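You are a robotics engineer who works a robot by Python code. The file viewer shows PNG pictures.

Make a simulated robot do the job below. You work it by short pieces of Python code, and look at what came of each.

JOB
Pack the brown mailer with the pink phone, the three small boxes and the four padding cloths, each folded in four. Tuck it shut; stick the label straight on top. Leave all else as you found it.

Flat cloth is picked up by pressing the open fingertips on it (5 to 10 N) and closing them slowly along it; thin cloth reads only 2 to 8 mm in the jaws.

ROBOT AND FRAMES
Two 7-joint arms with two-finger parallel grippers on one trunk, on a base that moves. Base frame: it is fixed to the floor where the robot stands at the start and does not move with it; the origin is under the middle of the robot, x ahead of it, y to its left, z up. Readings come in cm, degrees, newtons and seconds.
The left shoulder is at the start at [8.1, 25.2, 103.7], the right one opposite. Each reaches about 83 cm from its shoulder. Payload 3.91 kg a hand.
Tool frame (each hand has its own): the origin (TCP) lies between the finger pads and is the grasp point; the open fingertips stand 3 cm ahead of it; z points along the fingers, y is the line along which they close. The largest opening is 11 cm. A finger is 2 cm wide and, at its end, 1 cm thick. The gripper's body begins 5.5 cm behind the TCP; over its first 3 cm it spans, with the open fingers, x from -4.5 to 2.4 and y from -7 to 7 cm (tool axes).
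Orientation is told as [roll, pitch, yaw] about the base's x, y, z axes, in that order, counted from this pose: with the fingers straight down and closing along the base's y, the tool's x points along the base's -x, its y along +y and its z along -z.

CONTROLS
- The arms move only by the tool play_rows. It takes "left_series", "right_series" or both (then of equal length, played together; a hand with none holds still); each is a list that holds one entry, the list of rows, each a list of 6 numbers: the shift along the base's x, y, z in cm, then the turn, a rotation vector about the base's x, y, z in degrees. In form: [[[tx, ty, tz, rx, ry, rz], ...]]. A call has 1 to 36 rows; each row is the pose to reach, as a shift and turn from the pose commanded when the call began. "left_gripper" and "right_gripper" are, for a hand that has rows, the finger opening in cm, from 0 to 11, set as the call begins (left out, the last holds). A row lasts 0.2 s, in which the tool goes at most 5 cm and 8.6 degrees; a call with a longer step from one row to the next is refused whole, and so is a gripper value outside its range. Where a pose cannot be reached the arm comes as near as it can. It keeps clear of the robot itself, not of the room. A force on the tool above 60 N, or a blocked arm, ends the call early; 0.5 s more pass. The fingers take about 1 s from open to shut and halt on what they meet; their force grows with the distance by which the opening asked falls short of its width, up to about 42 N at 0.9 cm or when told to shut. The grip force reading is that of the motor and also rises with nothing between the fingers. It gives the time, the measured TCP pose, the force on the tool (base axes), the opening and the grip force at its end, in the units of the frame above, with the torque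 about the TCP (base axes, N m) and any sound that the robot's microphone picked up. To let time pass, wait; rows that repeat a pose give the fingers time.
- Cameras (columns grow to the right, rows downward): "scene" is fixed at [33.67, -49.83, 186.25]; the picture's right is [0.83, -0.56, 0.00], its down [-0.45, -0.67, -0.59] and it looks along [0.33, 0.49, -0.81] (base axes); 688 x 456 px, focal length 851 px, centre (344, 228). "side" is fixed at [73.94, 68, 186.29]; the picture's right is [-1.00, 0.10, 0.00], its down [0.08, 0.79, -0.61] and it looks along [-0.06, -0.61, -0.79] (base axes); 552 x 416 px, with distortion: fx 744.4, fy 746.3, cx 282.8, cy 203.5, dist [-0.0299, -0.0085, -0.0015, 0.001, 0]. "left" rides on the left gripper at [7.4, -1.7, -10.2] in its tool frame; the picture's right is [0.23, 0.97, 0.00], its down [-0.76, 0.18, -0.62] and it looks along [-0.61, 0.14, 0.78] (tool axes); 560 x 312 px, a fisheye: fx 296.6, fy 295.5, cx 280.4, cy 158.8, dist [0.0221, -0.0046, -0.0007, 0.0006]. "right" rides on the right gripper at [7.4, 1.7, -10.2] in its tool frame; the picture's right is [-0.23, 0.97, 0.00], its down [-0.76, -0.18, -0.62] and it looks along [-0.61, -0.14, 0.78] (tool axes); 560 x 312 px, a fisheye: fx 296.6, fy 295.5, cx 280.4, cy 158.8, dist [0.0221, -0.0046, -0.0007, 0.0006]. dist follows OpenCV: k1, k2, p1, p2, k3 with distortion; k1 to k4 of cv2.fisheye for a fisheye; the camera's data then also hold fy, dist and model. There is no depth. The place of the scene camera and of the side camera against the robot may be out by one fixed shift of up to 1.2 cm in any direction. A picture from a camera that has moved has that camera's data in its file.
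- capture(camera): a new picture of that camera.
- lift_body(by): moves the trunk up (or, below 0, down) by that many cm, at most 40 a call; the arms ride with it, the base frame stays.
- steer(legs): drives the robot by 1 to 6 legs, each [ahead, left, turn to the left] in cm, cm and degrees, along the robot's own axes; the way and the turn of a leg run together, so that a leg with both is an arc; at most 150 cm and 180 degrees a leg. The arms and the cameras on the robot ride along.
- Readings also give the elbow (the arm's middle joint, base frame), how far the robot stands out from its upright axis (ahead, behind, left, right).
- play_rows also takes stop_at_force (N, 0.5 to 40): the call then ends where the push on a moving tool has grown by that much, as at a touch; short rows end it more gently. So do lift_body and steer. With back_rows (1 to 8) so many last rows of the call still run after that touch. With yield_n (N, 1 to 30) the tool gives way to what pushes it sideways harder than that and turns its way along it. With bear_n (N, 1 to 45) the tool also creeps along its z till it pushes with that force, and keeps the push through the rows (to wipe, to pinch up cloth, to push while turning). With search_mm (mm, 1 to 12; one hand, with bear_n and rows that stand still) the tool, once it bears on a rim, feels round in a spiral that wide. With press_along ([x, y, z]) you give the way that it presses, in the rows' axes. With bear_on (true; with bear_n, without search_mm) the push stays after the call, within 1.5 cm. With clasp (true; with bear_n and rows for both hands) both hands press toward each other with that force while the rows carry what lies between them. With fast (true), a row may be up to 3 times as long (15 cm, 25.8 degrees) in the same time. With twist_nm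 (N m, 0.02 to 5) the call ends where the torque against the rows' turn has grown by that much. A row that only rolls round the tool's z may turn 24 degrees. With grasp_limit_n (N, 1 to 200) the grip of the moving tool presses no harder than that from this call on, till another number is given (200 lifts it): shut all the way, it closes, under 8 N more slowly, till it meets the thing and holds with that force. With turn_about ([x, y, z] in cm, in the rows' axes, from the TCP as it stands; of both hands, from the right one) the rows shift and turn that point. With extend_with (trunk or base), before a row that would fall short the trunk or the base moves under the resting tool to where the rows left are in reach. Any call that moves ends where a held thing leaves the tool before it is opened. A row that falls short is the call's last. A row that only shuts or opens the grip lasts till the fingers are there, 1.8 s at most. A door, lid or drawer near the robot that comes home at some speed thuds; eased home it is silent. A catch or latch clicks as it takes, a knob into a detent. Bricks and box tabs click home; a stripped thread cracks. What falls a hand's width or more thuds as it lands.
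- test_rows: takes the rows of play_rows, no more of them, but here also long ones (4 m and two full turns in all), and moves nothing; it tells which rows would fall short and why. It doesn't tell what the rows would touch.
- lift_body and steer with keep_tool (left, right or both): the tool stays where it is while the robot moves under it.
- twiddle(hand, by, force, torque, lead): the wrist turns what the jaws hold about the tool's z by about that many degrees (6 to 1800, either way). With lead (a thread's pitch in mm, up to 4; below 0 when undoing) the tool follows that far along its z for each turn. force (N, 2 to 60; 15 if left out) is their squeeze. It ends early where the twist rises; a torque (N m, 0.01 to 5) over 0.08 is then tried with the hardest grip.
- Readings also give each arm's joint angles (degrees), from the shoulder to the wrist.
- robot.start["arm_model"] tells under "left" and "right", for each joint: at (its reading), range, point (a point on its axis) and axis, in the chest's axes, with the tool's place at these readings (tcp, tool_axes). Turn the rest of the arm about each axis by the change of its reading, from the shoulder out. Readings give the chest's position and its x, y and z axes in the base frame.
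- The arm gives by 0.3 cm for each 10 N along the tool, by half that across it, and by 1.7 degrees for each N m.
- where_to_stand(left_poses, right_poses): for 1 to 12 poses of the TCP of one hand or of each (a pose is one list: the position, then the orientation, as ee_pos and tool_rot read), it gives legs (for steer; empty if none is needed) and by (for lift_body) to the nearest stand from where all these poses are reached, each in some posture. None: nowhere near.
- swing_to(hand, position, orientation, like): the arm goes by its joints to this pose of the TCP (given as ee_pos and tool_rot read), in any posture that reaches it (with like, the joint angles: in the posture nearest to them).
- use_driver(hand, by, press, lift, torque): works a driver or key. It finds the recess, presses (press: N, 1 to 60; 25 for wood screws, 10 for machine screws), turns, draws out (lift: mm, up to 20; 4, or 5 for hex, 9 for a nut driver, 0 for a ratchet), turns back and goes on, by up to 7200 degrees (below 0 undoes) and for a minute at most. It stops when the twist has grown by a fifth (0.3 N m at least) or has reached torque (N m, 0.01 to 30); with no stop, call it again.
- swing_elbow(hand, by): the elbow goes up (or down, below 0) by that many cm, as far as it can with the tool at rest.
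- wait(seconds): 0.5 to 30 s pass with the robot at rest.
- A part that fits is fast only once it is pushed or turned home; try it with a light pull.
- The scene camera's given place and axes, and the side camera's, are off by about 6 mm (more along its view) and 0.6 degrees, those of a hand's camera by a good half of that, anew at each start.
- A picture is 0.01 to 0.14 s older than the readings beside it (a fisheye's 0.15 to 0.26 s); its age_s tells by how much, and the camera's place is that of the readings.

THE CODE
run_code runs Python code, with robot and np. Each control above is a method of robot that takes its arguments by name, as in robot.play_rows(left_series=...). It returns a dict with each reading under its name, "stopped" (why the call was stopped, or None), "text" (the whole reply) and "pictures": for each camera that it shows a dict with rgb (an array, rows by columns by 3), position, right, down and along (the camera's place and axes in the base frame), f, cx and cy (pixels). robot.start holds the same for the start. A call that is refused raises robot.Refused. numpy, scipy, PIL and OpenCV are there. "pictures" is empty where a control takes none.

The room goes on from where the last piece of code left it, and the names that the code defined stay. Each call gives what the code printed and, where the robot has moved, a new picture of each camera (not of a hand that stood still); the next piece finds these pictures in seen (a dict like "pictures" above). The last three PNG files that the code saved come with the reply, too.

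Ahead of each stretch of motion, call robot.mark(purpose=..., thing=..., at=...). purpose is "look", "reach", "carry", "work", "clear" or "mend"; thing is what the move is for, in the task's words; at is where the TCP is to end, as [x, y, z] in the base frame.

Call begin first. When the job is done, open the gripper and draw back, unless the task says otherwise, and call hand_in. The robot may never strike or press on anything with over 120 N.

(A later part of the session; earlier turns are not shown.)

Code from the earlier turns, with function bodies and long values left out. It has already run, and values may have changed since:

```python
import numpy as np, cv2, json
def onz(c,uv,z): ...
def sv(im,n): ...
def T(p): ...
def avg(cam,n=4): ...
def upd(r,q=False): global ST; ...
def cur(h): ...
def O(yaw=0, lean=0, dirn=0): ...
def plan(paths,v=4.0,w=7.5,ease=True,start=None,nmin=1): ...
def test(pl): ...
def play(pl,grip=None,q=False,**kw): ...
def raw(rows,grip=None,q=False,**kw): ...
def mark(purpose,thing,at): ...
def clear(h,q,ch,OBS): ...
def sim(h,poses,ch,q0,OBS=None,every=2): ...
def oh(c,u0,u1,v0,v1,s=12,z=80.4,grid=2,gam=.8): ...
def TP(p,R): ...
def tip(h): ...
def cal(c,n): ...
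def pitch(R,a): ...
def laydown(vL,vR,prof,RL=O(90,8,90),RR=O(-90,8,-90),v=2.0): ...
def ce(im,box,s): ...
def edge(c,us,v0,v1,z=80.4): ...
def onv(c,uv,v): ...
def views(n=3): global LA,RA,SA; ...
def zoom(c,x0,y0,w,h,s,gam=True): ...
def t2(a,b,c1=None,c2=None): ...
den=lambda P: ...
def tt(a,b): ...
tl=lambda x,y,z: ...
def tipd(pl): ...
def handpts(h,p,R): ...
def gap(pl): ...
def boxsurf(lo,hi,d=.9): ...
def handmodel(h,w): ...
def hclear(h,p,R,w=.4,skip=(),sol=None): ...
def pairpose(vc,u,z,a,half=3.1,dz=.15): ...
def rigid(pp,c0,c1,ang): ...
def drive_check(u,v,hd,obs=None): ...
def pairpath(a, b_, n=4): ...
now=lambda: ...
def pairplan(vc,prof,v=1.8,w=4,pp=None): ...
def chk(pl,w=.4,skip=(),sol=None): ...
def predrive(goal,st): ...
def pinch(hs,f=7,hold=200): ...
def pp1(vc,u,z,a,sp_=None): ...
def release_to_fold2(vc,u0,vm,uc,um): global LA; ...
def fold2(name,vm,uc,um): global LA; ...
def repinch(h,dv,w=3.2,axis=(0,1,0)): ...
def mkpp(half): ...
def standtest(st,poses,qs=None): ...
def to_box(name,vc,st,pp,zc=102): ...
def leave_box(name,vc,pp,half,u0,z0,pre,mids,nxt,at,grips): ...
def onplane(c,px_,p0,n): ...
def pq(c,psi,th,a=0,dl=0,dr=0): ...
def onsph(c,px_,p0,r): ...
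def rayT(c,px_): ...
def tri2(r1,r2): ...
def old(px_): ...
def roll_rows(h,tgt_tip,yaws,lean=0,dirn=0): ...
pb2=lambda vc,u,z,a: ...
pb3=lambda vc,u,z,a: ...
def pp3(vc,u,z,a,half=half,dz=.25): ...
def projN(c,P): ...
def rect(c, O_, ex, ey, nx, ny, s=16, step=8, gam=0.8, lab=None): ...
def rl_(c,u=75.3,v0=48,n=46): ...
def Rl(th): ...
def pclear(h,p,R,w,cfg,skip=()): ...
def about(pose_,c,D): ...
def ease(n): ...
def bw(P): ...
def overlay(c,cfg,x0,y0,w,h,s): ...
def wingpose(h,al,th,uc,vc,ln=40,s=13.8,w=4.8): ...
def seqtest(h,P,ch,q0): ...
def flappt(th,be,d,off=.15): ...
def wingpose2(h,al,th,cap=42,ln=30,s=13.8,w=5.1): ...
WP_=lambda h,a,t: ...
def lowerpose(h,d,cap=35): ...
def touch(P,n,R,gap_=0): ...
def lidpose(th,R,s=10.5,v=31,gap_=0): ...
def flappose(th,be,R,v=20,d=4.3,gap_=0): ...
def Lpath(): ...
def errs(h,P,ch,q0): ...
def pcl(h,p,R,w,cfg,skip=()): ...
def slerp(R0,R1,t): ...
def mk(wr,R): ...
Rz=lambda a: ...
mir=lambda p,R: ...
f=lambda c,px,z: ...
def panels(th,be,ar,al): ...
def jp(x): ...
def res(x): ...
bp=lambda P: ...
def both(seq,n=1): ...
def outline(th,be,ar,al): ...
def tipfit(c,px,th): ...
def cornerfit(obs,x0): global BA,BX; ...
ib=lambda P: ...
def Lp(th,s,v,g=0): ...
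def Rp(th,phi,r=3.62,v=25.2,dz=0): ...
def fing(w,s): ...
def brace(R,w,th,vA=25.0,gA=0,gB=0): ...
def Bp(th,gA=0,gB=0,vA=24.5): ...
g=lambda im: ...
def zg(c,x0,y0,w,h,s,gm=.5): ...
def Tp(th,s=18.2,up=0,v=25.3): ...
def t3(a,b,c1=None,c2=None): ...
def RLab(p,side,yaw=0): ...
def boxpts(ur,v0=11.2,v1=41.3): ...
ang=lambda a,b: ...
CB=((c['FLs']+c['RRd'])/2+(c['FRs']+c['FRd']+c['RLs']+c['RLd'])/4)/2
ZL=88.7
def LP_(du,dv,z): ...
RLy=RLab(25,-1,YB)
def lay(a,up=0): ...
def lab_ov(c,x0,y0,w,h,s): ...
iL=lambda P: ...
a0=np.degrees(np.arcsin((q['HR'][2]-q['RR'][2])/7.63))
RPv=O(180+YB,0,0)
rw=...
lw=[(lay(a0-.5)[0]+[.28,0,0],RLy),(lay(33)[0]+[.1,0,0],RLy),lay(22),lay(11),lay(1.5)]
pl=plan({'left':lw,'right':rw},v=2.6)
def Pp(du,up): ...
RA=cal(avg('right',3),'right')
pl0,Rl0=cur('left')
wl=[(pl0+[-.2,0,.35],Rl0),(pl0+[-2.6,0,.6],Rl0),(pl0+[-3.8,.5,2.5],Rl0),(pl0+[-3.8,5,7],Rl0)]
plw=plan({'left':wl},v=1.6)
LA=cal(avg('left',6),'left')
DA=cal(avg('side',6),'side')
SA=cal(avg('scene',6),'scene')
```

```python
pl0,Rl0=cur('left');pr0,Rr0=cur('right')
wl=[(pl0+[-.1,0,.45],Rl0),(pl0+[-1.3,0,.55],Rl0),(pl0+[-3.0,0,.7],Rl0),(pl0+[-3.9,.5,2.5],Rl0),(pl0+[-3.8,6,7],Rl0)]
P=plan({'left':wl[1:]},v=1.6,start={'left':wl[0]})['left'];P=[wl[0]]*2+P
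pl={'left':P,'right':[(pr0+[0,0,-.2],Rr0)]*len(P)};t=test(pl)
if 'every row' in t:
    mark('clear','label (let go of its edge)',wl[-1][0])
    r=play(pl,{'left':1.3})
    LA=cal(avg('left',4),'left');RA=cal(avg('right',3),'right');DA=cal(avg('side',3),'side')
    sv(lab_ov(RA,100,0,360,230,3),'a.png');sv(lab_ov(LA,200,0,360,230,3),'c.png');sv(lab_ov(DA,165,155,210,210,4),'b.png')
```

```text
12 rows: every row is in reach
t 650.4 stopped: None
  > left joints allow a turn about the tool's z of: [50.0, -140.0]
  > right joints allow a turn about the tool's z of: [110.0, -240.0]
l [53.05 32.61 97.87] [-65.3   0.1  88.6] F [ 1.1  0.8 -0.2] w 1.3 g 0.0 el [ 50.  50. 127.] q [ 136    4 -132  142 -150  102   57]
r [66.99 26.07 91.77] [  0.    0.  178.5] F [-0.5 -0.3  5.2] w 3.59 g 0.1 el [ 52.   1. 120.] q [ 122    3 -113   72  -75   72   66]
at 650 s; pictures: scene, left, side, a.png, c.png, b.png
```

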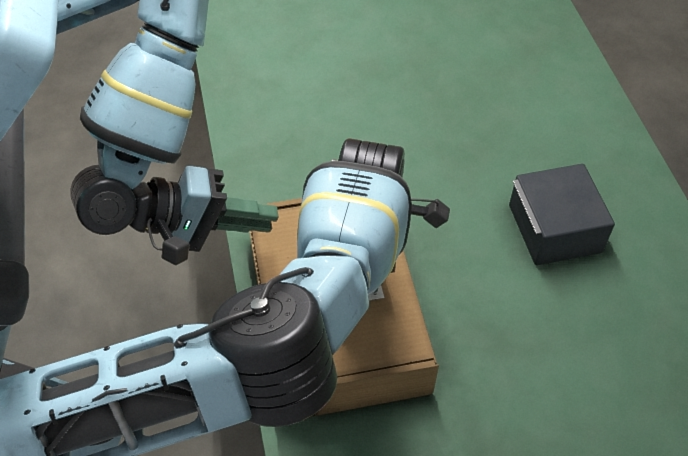

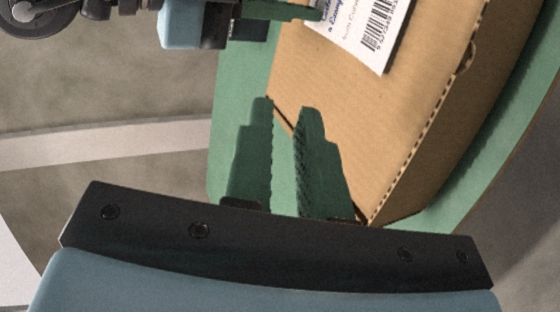

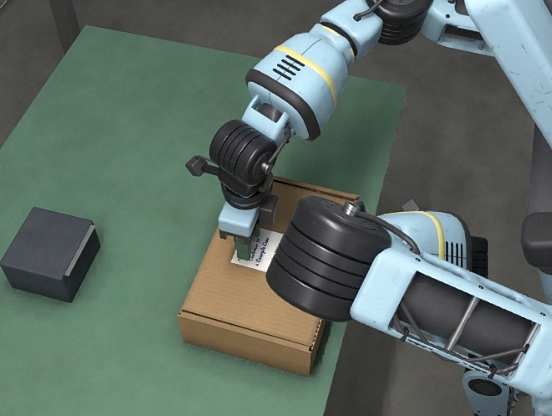

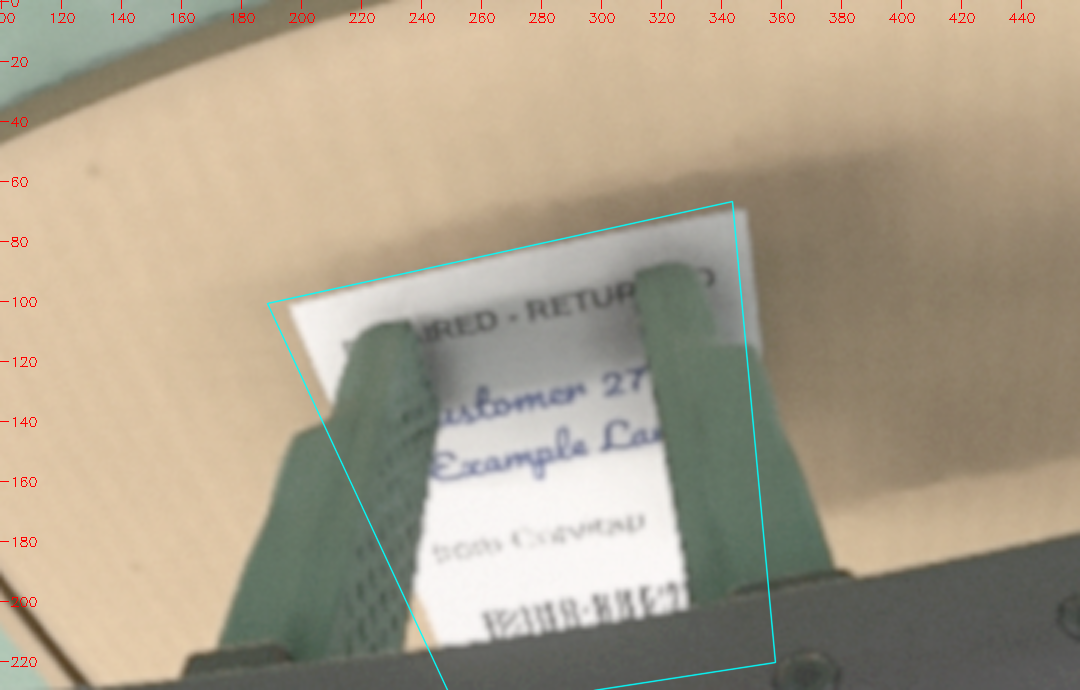

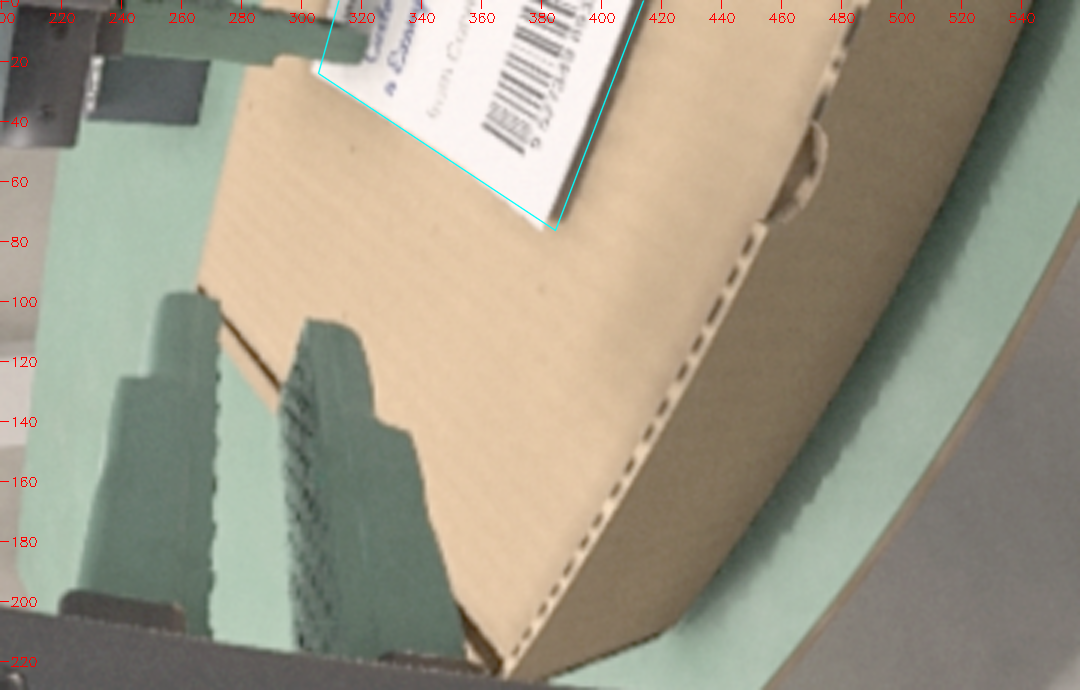

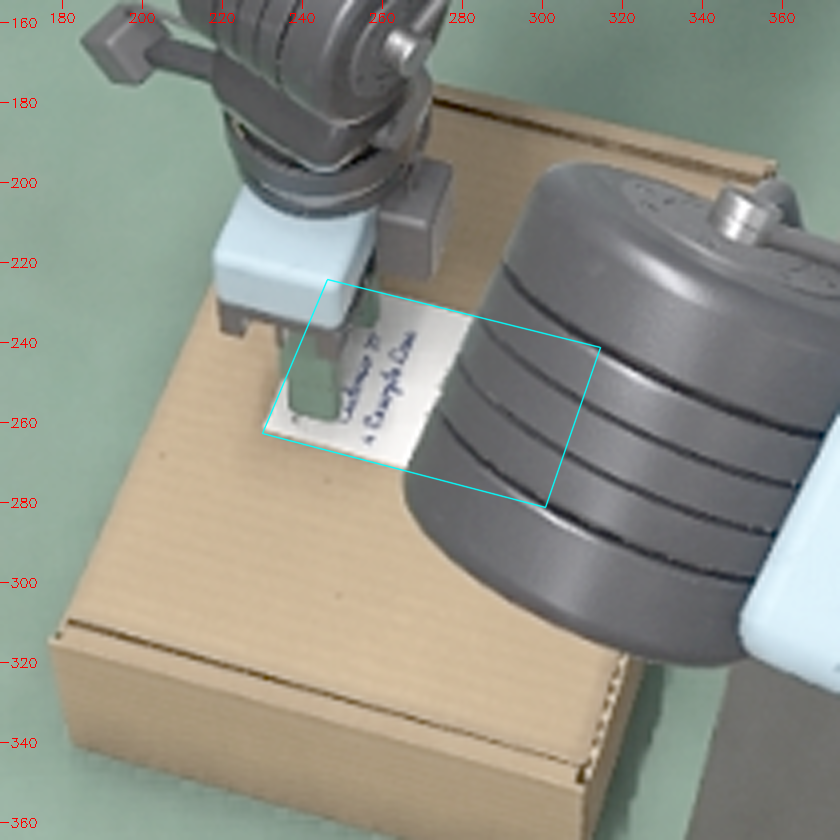

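```python
pl0,Rl0=cur('left');pr0,Rr0=cur('right')
RR_=[Pp(3.7,.7),Pp(2.6,1.1),Pp(1.0,1.1),Pp(0,.8),Pp(0,.25),Pp(0,-.15),Pp(0,-.4),Pp(0,-.4),Pp(0,-.4)]
Lend=TP([63,51,101],slerp(Rl0,RLab(45,-1,-15),1))
PL=plan({'left':[(pl0+[2.5,8,2],slerp(Rl0,Lend[1],.4)),Lend]},v=3.0,nmin=9)['left']
RR_=RR_+[RR_[-1]]*(len(PL)-len(RR_))
pl={'left':PL,'right':RR_};print(len(PL),gap(pl));t=test(pl)
if 'every row' in t:
    mark('work','label (press it on)',RR_[-1][0])
    r=play(pl)
    print(iL(tip('right')))
    RA=cal(avg('right',3),'right');DA=cal(avg('side',3),'side')
    sv(lab_ov(RA,100,0,360,230,3),'a.png');sv(lab_ov(DA,165,155,210,210,4),'b.png')
```

```text
9 [7.5, 6.6, 6.1, 6.9, 8.9, 11.0, 13.1, 14.1, 14.7]
9 rows: left hand would fall short: row 2, 3, 4, 5, 6, 7, 8, 9 (row 2: joint 4 at its end (1 is at the shoulder); short by 2.2 cm and 2.0 degrees; another posture of the arm reaches the last pose; with extend_with the robot looks for a place from which the rows are in reach)
at 650 s; pictures: scene, side
```

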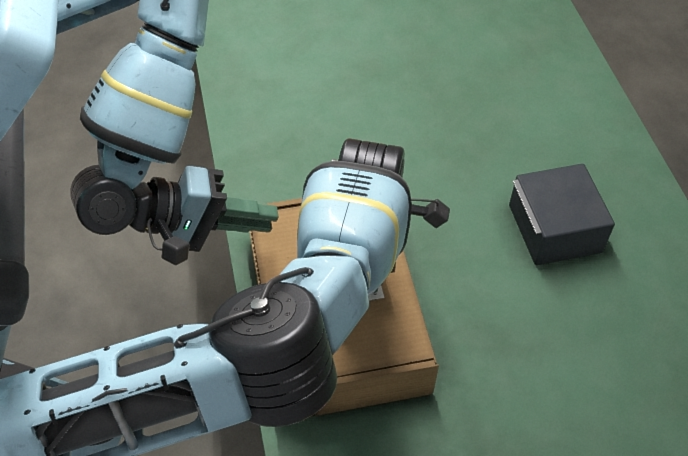

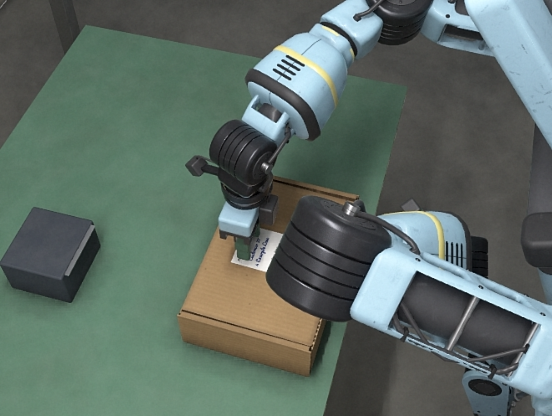

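```python
wl=[mk([39.5,37.5,106.5],RLab(28,-1,8)),mk([45,47,108.5],RLab(38,-1,14)),mk([48,56,111],RLab(48,-1,14))]
PL=plan({'left':wl},v=4.0,nmin=9)['left']
RR_=[Pp(3.8,.6),Pp(3.2,1.1),Pp(2.2,1.1),Pp(1.0,1.1),Pp(0.1,.8),Pp(0,.25),Pp(0,-.15),Pp(0,-.4),Pp(0,-.4),Pp(0,-.4)]
n=max(len(PL),len(RR_));RR_+=[RR_[-1]]*(n-len(RR_));PL+=[PL[-1]]*(n-len(PL))
pl={'left':PL,'right':RR_};print(n,gap(pl));t=test(pl)
if 'every row' in t and min(gap(pl))>3:
    mark('work','label (press it on)',RR_[-1][0])
    r=play(pl)
    print(iL(tip('right')))
    RA=cal(avg('right',3),'right');DA=cal(avg('side',3),'side')
    sv(lab_ov(RA,100,0,360,230,3),'a.png');sv(lab_ov(DA,165,155,210,210,4),'b.png')
```

```text
10 [7.3, 7.0, 7.8, 8.4, 7.7, 9.0, 11.5, 14.0, 15.5, 15.5]
10 rows: every row is in reach
t 653.2 stopped: None
  > left joints allow a turn about the tool's z of: [180.0, -180.0]
  > right joints allow a turn about the tool's z of: [100.0, -240.0]
l [60.36 59.06 96.95] [-42.1   0.1 104.3] F [ 0.6  0.3 -0.1] w 1.3 g 0.0 el [ 32.  80. 120.] q [ 140   69 -130  134 -139   68    2]
r [63.01 26.08 91.68] [  0.    0.3 178.5] F [-1.9 -1.9 13.3] w 3.59 g 0.1 el [ 52.  -1. 121.] q [ 124    6 -114   83  -77   69   75]
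[-0.06 -0.3  88.68]
at 653 s; pictures: scene, right, left, side, a.png, b.png
```

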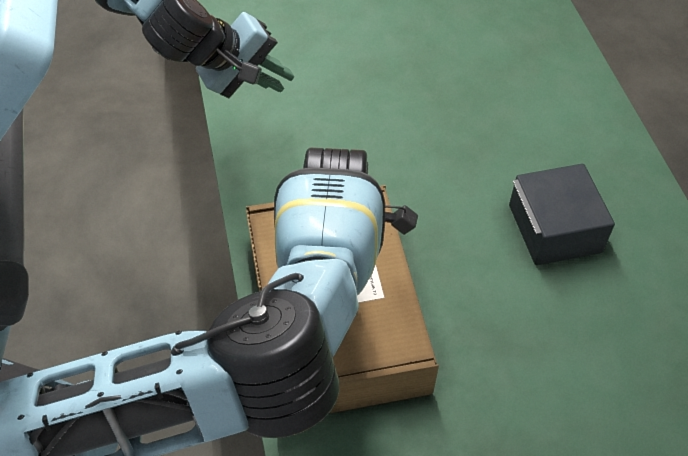

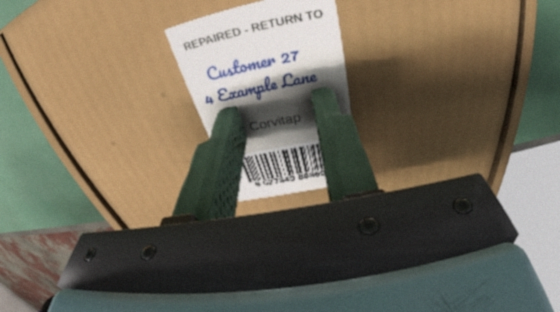

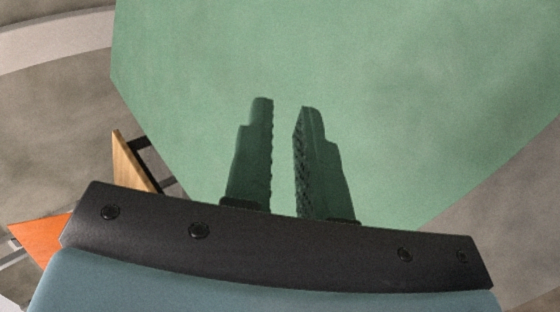

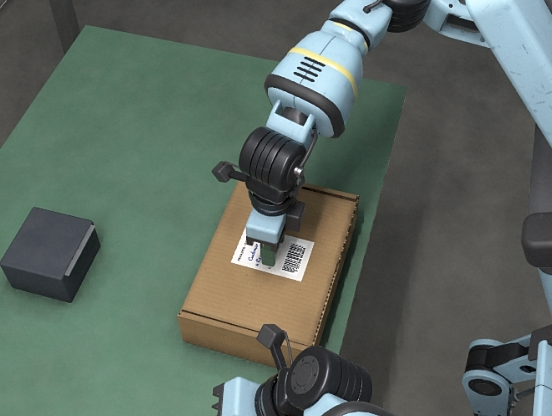

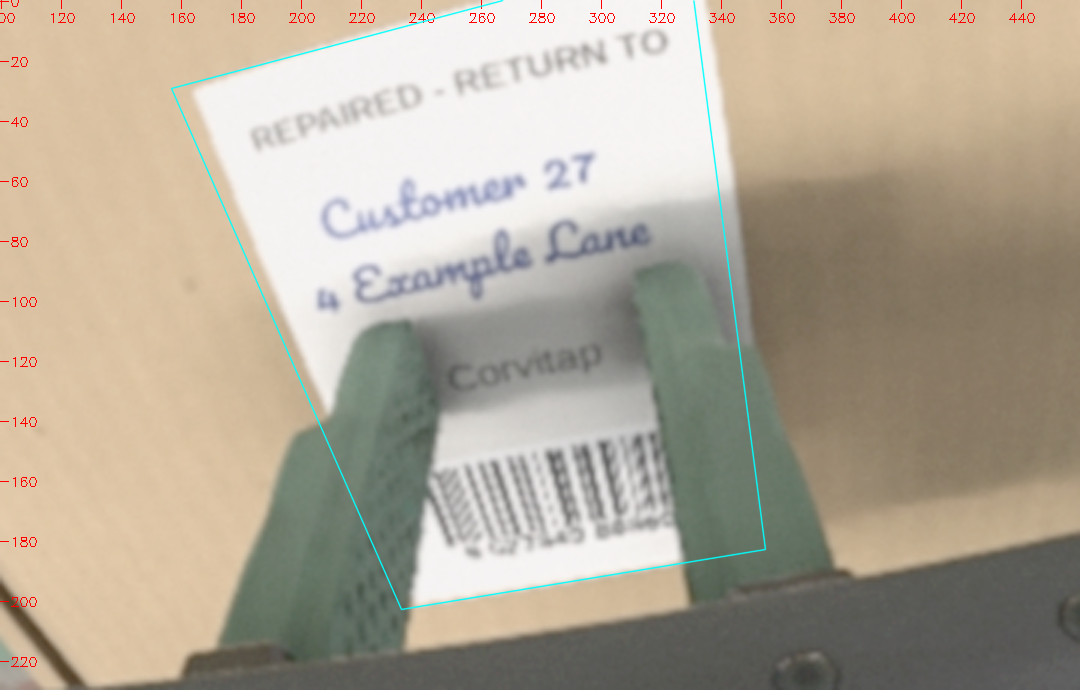

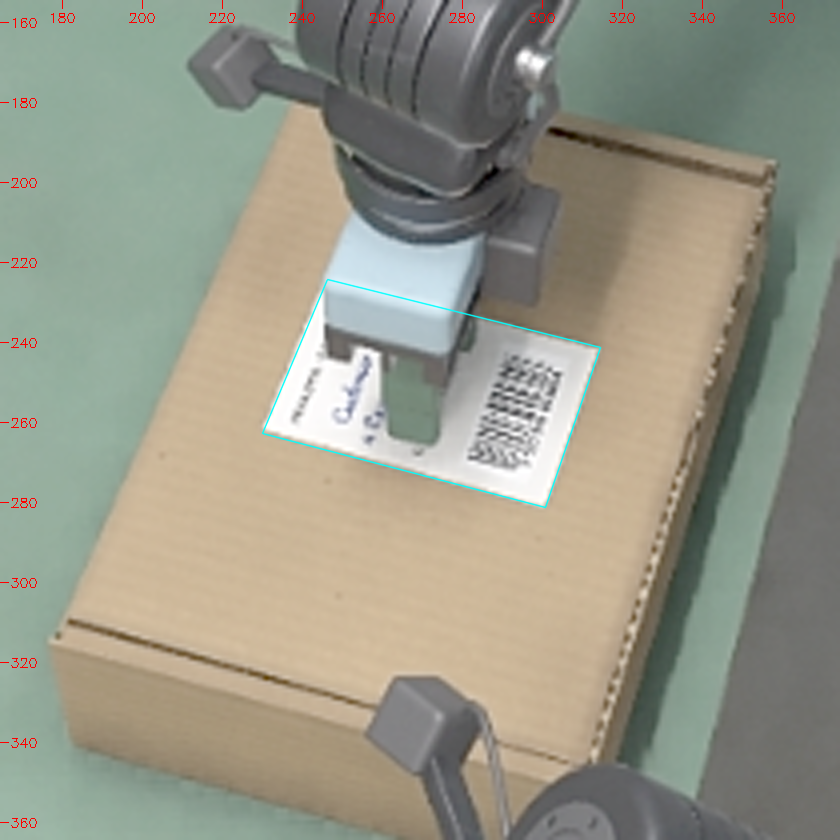

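```python
RR_=[Pp(0,.4),Pp(-.7,1.0),Pp(-2.2,1.15),Pp(-3.6,1.0),Pp(-4,.4),Pp(-4,-.1),Pp(-4,-.4),Pp(-4,-.4),Pp(-4,-.4)]
t=test({'right':RR_})
if 'every row' in t:
    mark('work','label (press it on)',RR_[-1][0])
    r=play({'right':RR_});print(iL(tip('right')))
    RA=cal(avg('right',3),'right');DA=cal(avg('side',3),'side')
    sv(lab_ov(RA,100,0,360,230,3),'a.png');sv(lab_ov(DA,165,155,210,210,4),'b.png')
```

```text
9 rows: every row is in reach
t 655.1 stopped: None
  > right joints allow a turn about the tool's z of: [90.0, -250.0]
l [60.32 59.02 96.88] [-42.1   0.1 104.3] F [ 0.5  0.6 -0.1] w 1.3 g 0.0 el [ 32.  81. 120.] q [ 140   69 -130  134 -139   68    2]
r [59.18 26.18 91.59] [ -0.1   0.7 178.5] F [-0.5 -3.3 20.8] w 3.59 g 0.1 el [ 52.  -2. 122.] q [ 126    7 -114   92  -79   67   82]
[-3.88 -0.3  88.59]
at 655 s; pictures: scene, right, side, a.png, b.png
```

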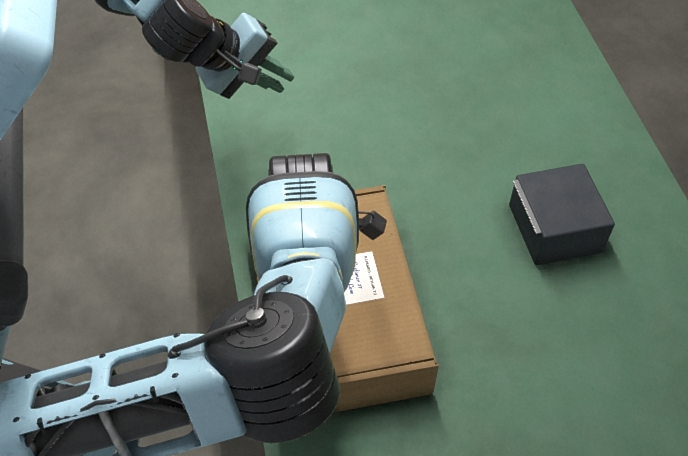

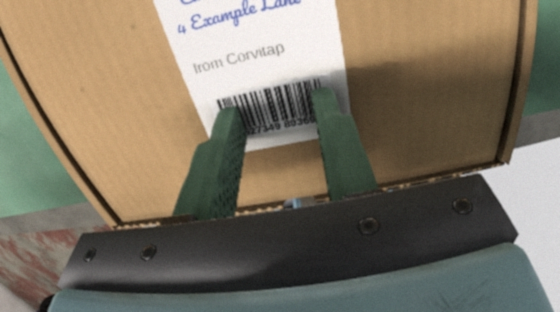

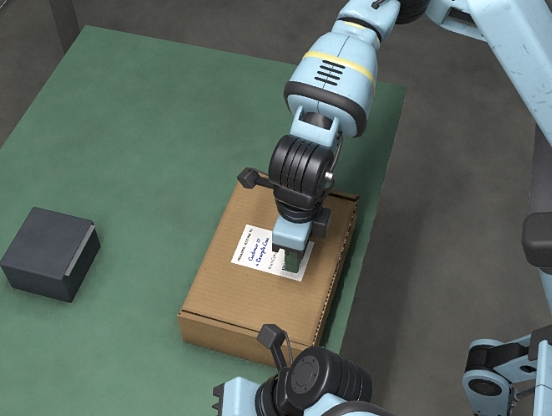

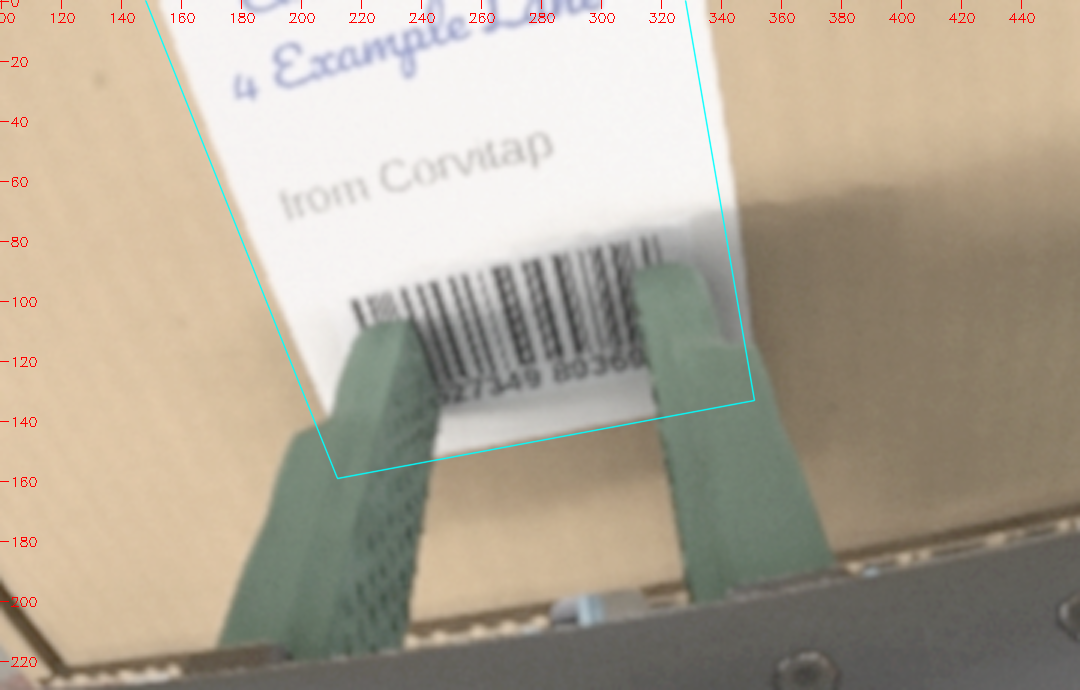

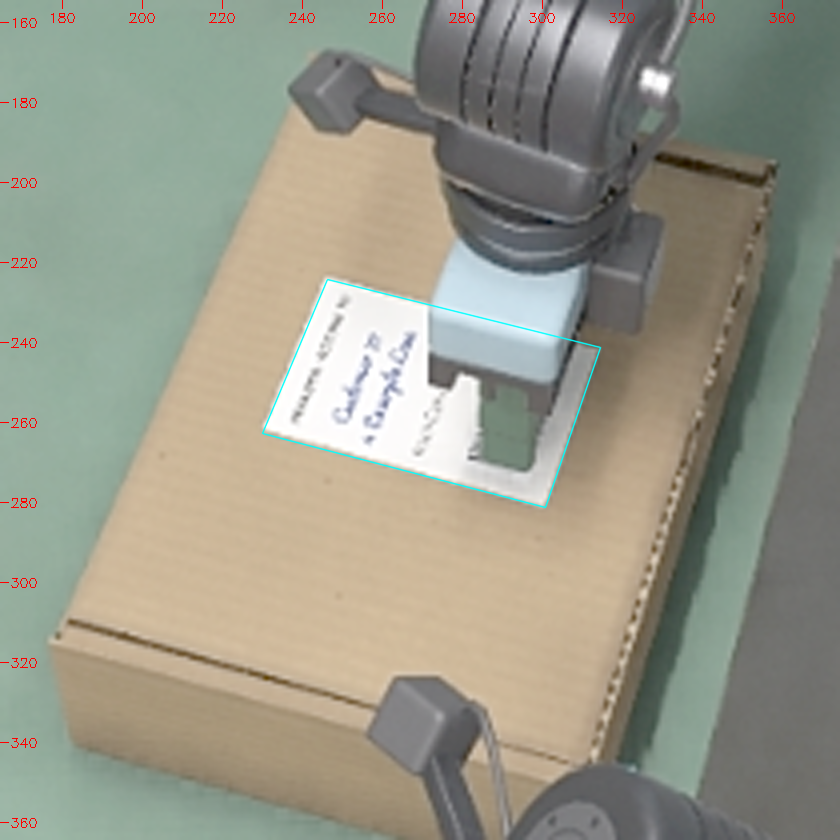

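```python
pl0,Rl0=cur('left');pr0,Rr0=cur('right')
r=raw({'right':[[0,0,.8],[0,0,2.2]]},q=True)
pr0,Rr0=cur('right');Re=O(180,12,-120)
wp={'right':[(pr0+[-.3,-3,5],Rr0),(np.array([57,-6,105]),Re)],'left':[(pl0+[0,1,1.5],Rl0),(pl0+[-.5,4,6],RLab(55,-1,14))]}
pl=plan(wp);t=test(pl)
if 'every row' in t:
    mark('clear','mailer',wp['right'][-1][0])
    r=play(pl,{'left':8.0,'right':8.0})
SA=cal(avg('scene',8),'scene');DA=cal(avg('side',8),'side');RA=cal(avg('right',4),'right')
sv(lab_ov(SA,235,175,215,255,4),'a.png');sv(lab_ov(DA,165,155,210,230,4),'b.png');sv(zg(RA,0,0,300,240,3,.85),'c.png')
```

```text
11 rows: every row is in reach
t 658.7 stopped: None
  > left joints allow a turn about the tool's z of: [150.0, -190.0]
  > right joints allow a turn about the tool's z of: [120.0, -220.0]
l [ 59.85  62.96 102.79] [-35.  -0. 104.] F [0.4 0.4 0.2] w 7.98 g 0.1 el [ 28.  82. 120.] q [ 143   78 -117  130 -118   73  -20]
r [ 56.99  -5.98 104.92] [-10.4   5.8 179.2] F [0.1 0.7 0.4] w 8.03 g 0.0 el [ 32. -30. 123.] q [ 144   68 -112  118  -75   79   48]
at 659 s; pictures: scene, right, left, side, a.png, b.png, c.png
```

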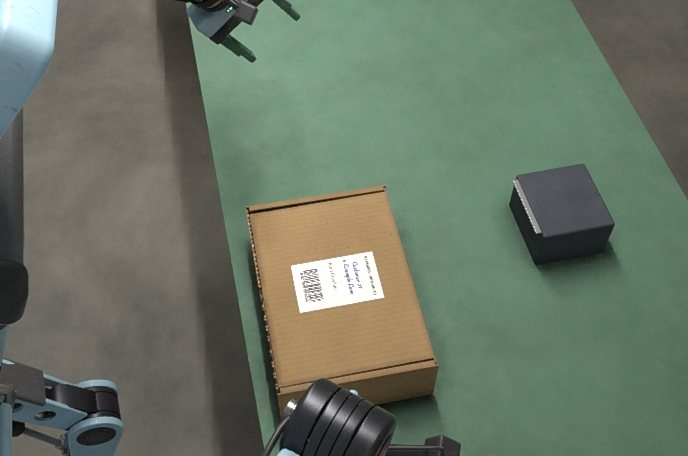

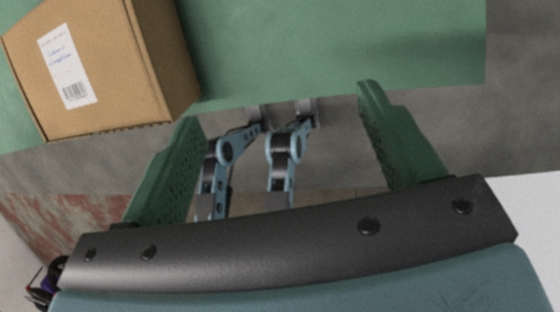

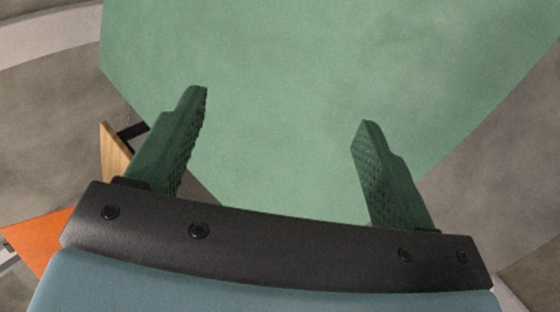

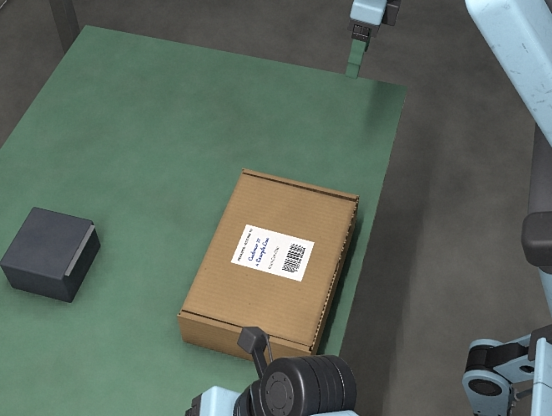

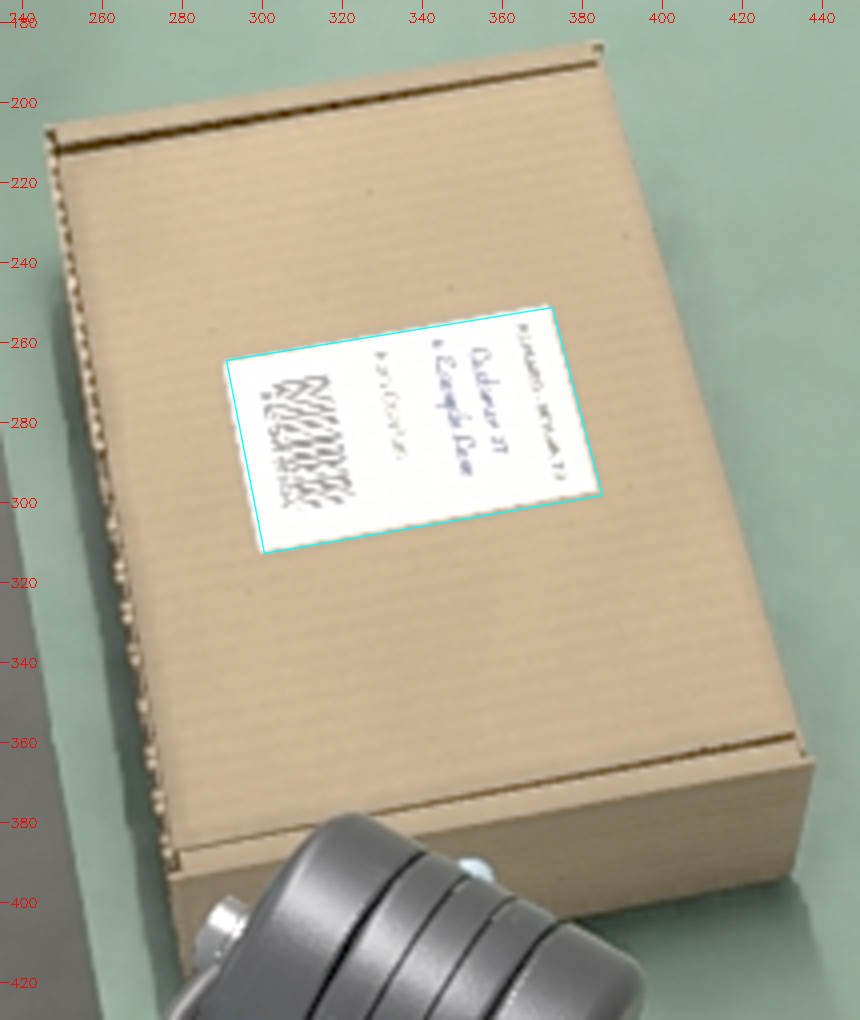

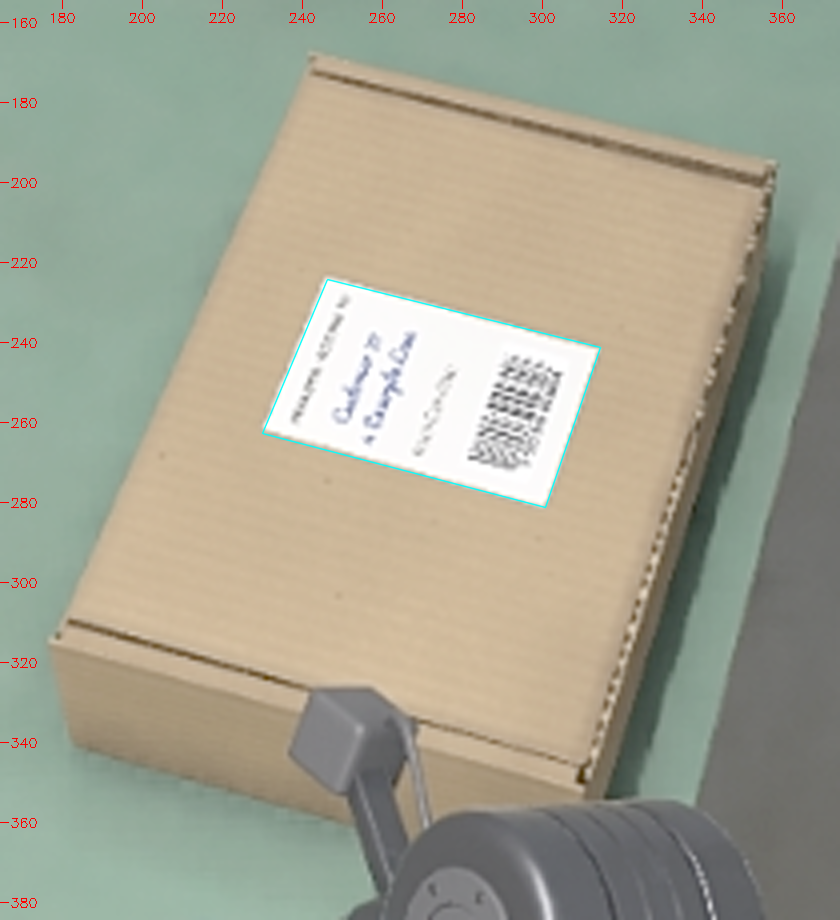

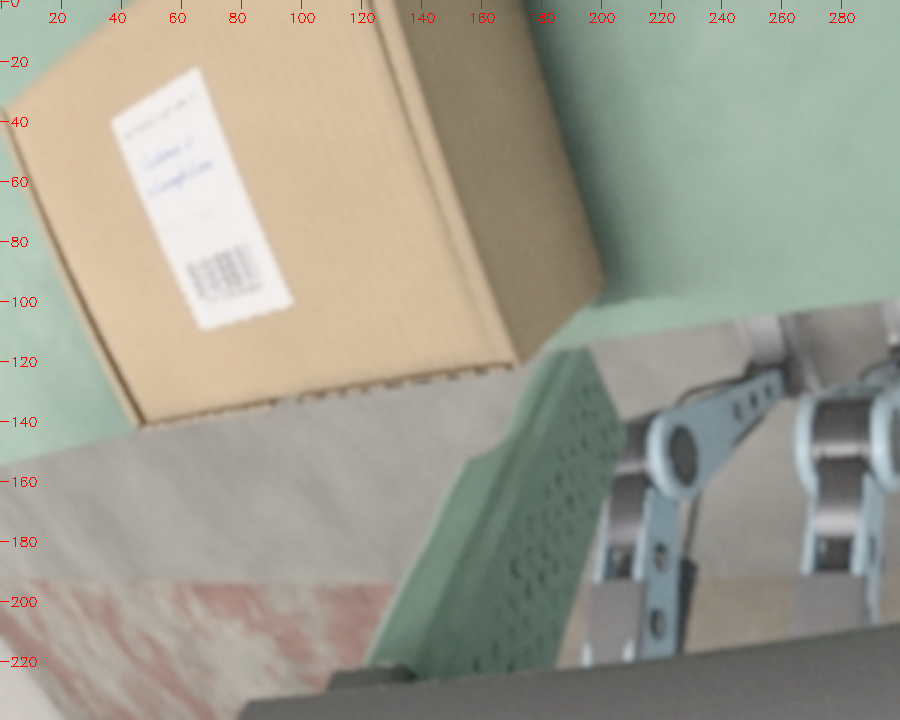

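```python
S0,D0=SA,DA
r=upd(robot.wait(seconds=15),q=True)
SA=cal(avg('scene',10),'scene');DA=cal(avg('side',10),'side')
def corners(c,box):
    x0,y0,x1,y1=box;im=cv2.resize(c['rgb'][y0:y1,x0:x1].astype(np.float32),None,fx=6,fy=6,interpolation=cv2.INTER_CUBIC)[:,:,2]
    th=(np.percentile(im,97)+np.percentile(im,15))/2;m_=(im>th).astype(np.uint8)
    ct=max(cv2.findContours(m_,cv2.RETR_EXTERNAL,cv2.CHAIN_APPROX_NONE)[0],key=cv2.contourArea)[:,0,:].astype(float)
    P=np.array([iL(T(onz(c,((a+.5)/6-.5+x0,(b+.5)/6-.5+y0),88.8)))[:2] for a,b in ct[::6]]);out=[]
    for ax,sg in((1,1),(1,-1),(0,1),(0,-1)):
        lim=(5.75,3.9);k=(sg*P[:,ax]>lim[ax]-.5)&(abs(P[:,1-ax])<lim[1-ax]-.7);co=np.polyfit(P[k,1-ax],P[k,ax],1)
        out.append((round(float(co[1]),2),round(float(np.degrees(np.arctan(co[0]))*(1 if ax else -1)),2)))
    return out
print('label edges (offset cm, turn deg vs lid)',corners(SA,(280,240,395,322)),corners(DA,(220,215,325,290)))
print('corner heights',[t3(a,b)[0][2] for a,b in(((290.7,264.3),(301.2,281)),((300,312.7),(314.5,241)),((372.3,250.8),(230,262)),((384.7,297.7),(246,223.7)))])
d=lambda a,b,s:np.abs(cv2.GaussianBlur(a['rgb'][s].astype(np.float32),(0,0),1)-cv2.GaussianBlur(b['rgb'][s].astype(np.float32),(0,0),1)).max()
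print('largest change in 15 s',d(SA,S0,np.s_[180:375,240:440]),d(DA,D0,np.s_[165:320,175:365]))
print('printer',t3((536,233.5),(94.5,225.3)),'lid centre',CB.round(1))
sv(zg(SA,235,150,400,270,3,.85),'a.png');sv(zg(DA,0,155,380,215,3,.85),'b.png')
```

```text
label edges (offset cm, turn deg vs lid) [(3.84, 0.75), (-3.84, 0.82), (5.63, 0.0), (-5.89, 0.0)] [(3.87, -0.76), (-3.78, -0.96), (5.76, 0.09), (-5.74, 0.22)]
corner heights [np.float64(88.77), np.float64(88.75), np.float64(88.84), np.float64(88.83)]
largest change in 15 s 2.2856903 2.0311089
printer (array([92.8 , 28.65, 87.72]), np.float64(0.11)) lid centre [63.1 26.4 88.7]
at 674 s; pictures: scene, side, a.png, b.png
```

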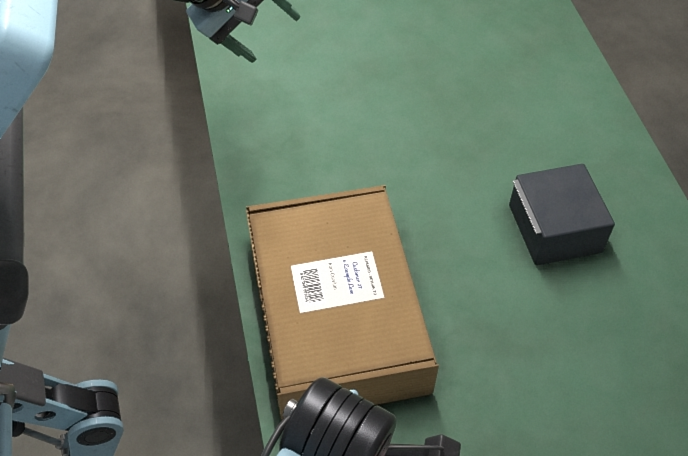

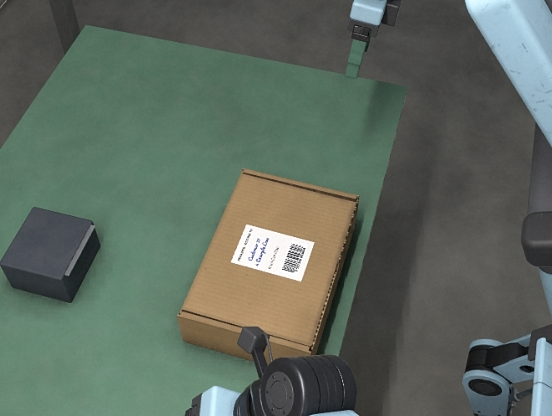

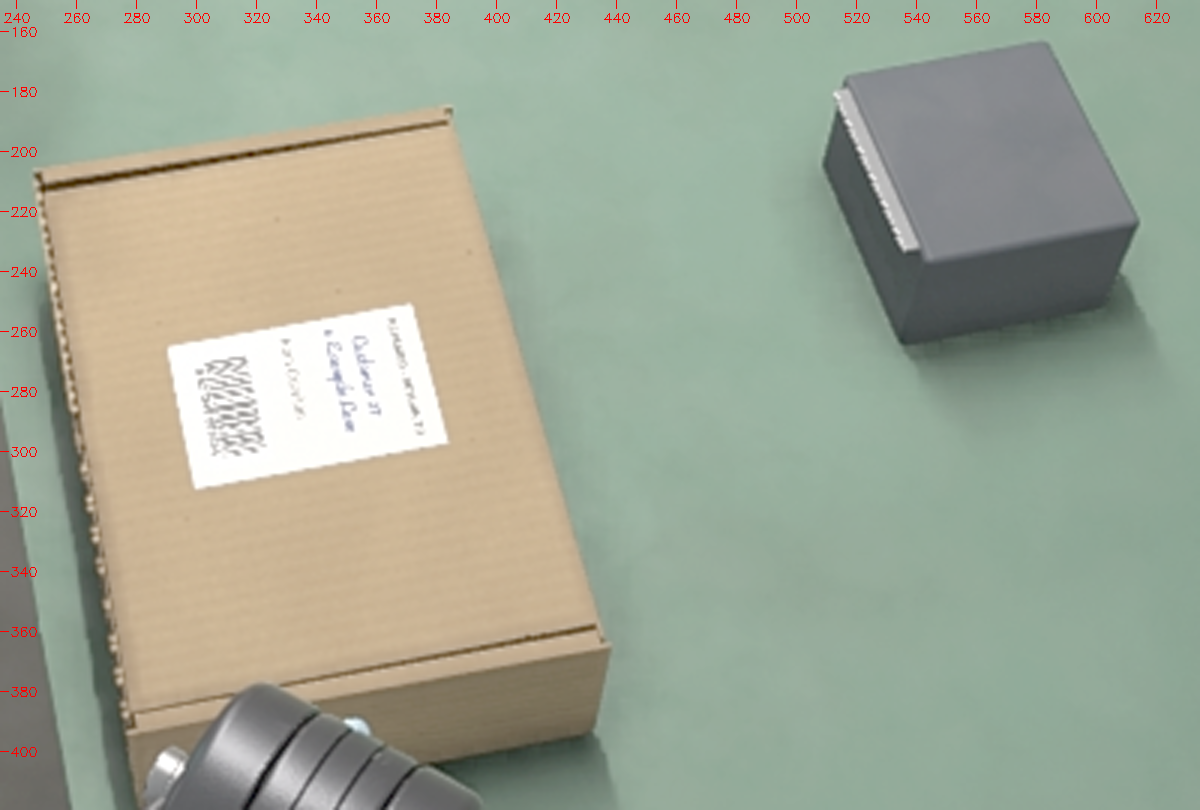

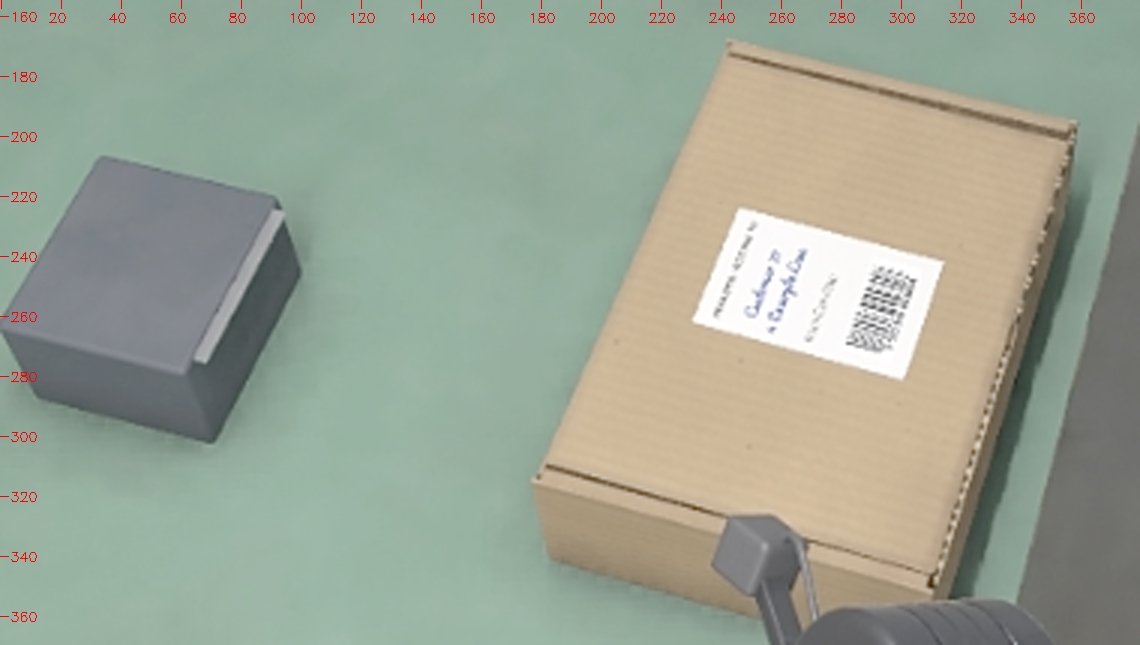

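Request:
hand_in()

```text
Handed in.
```

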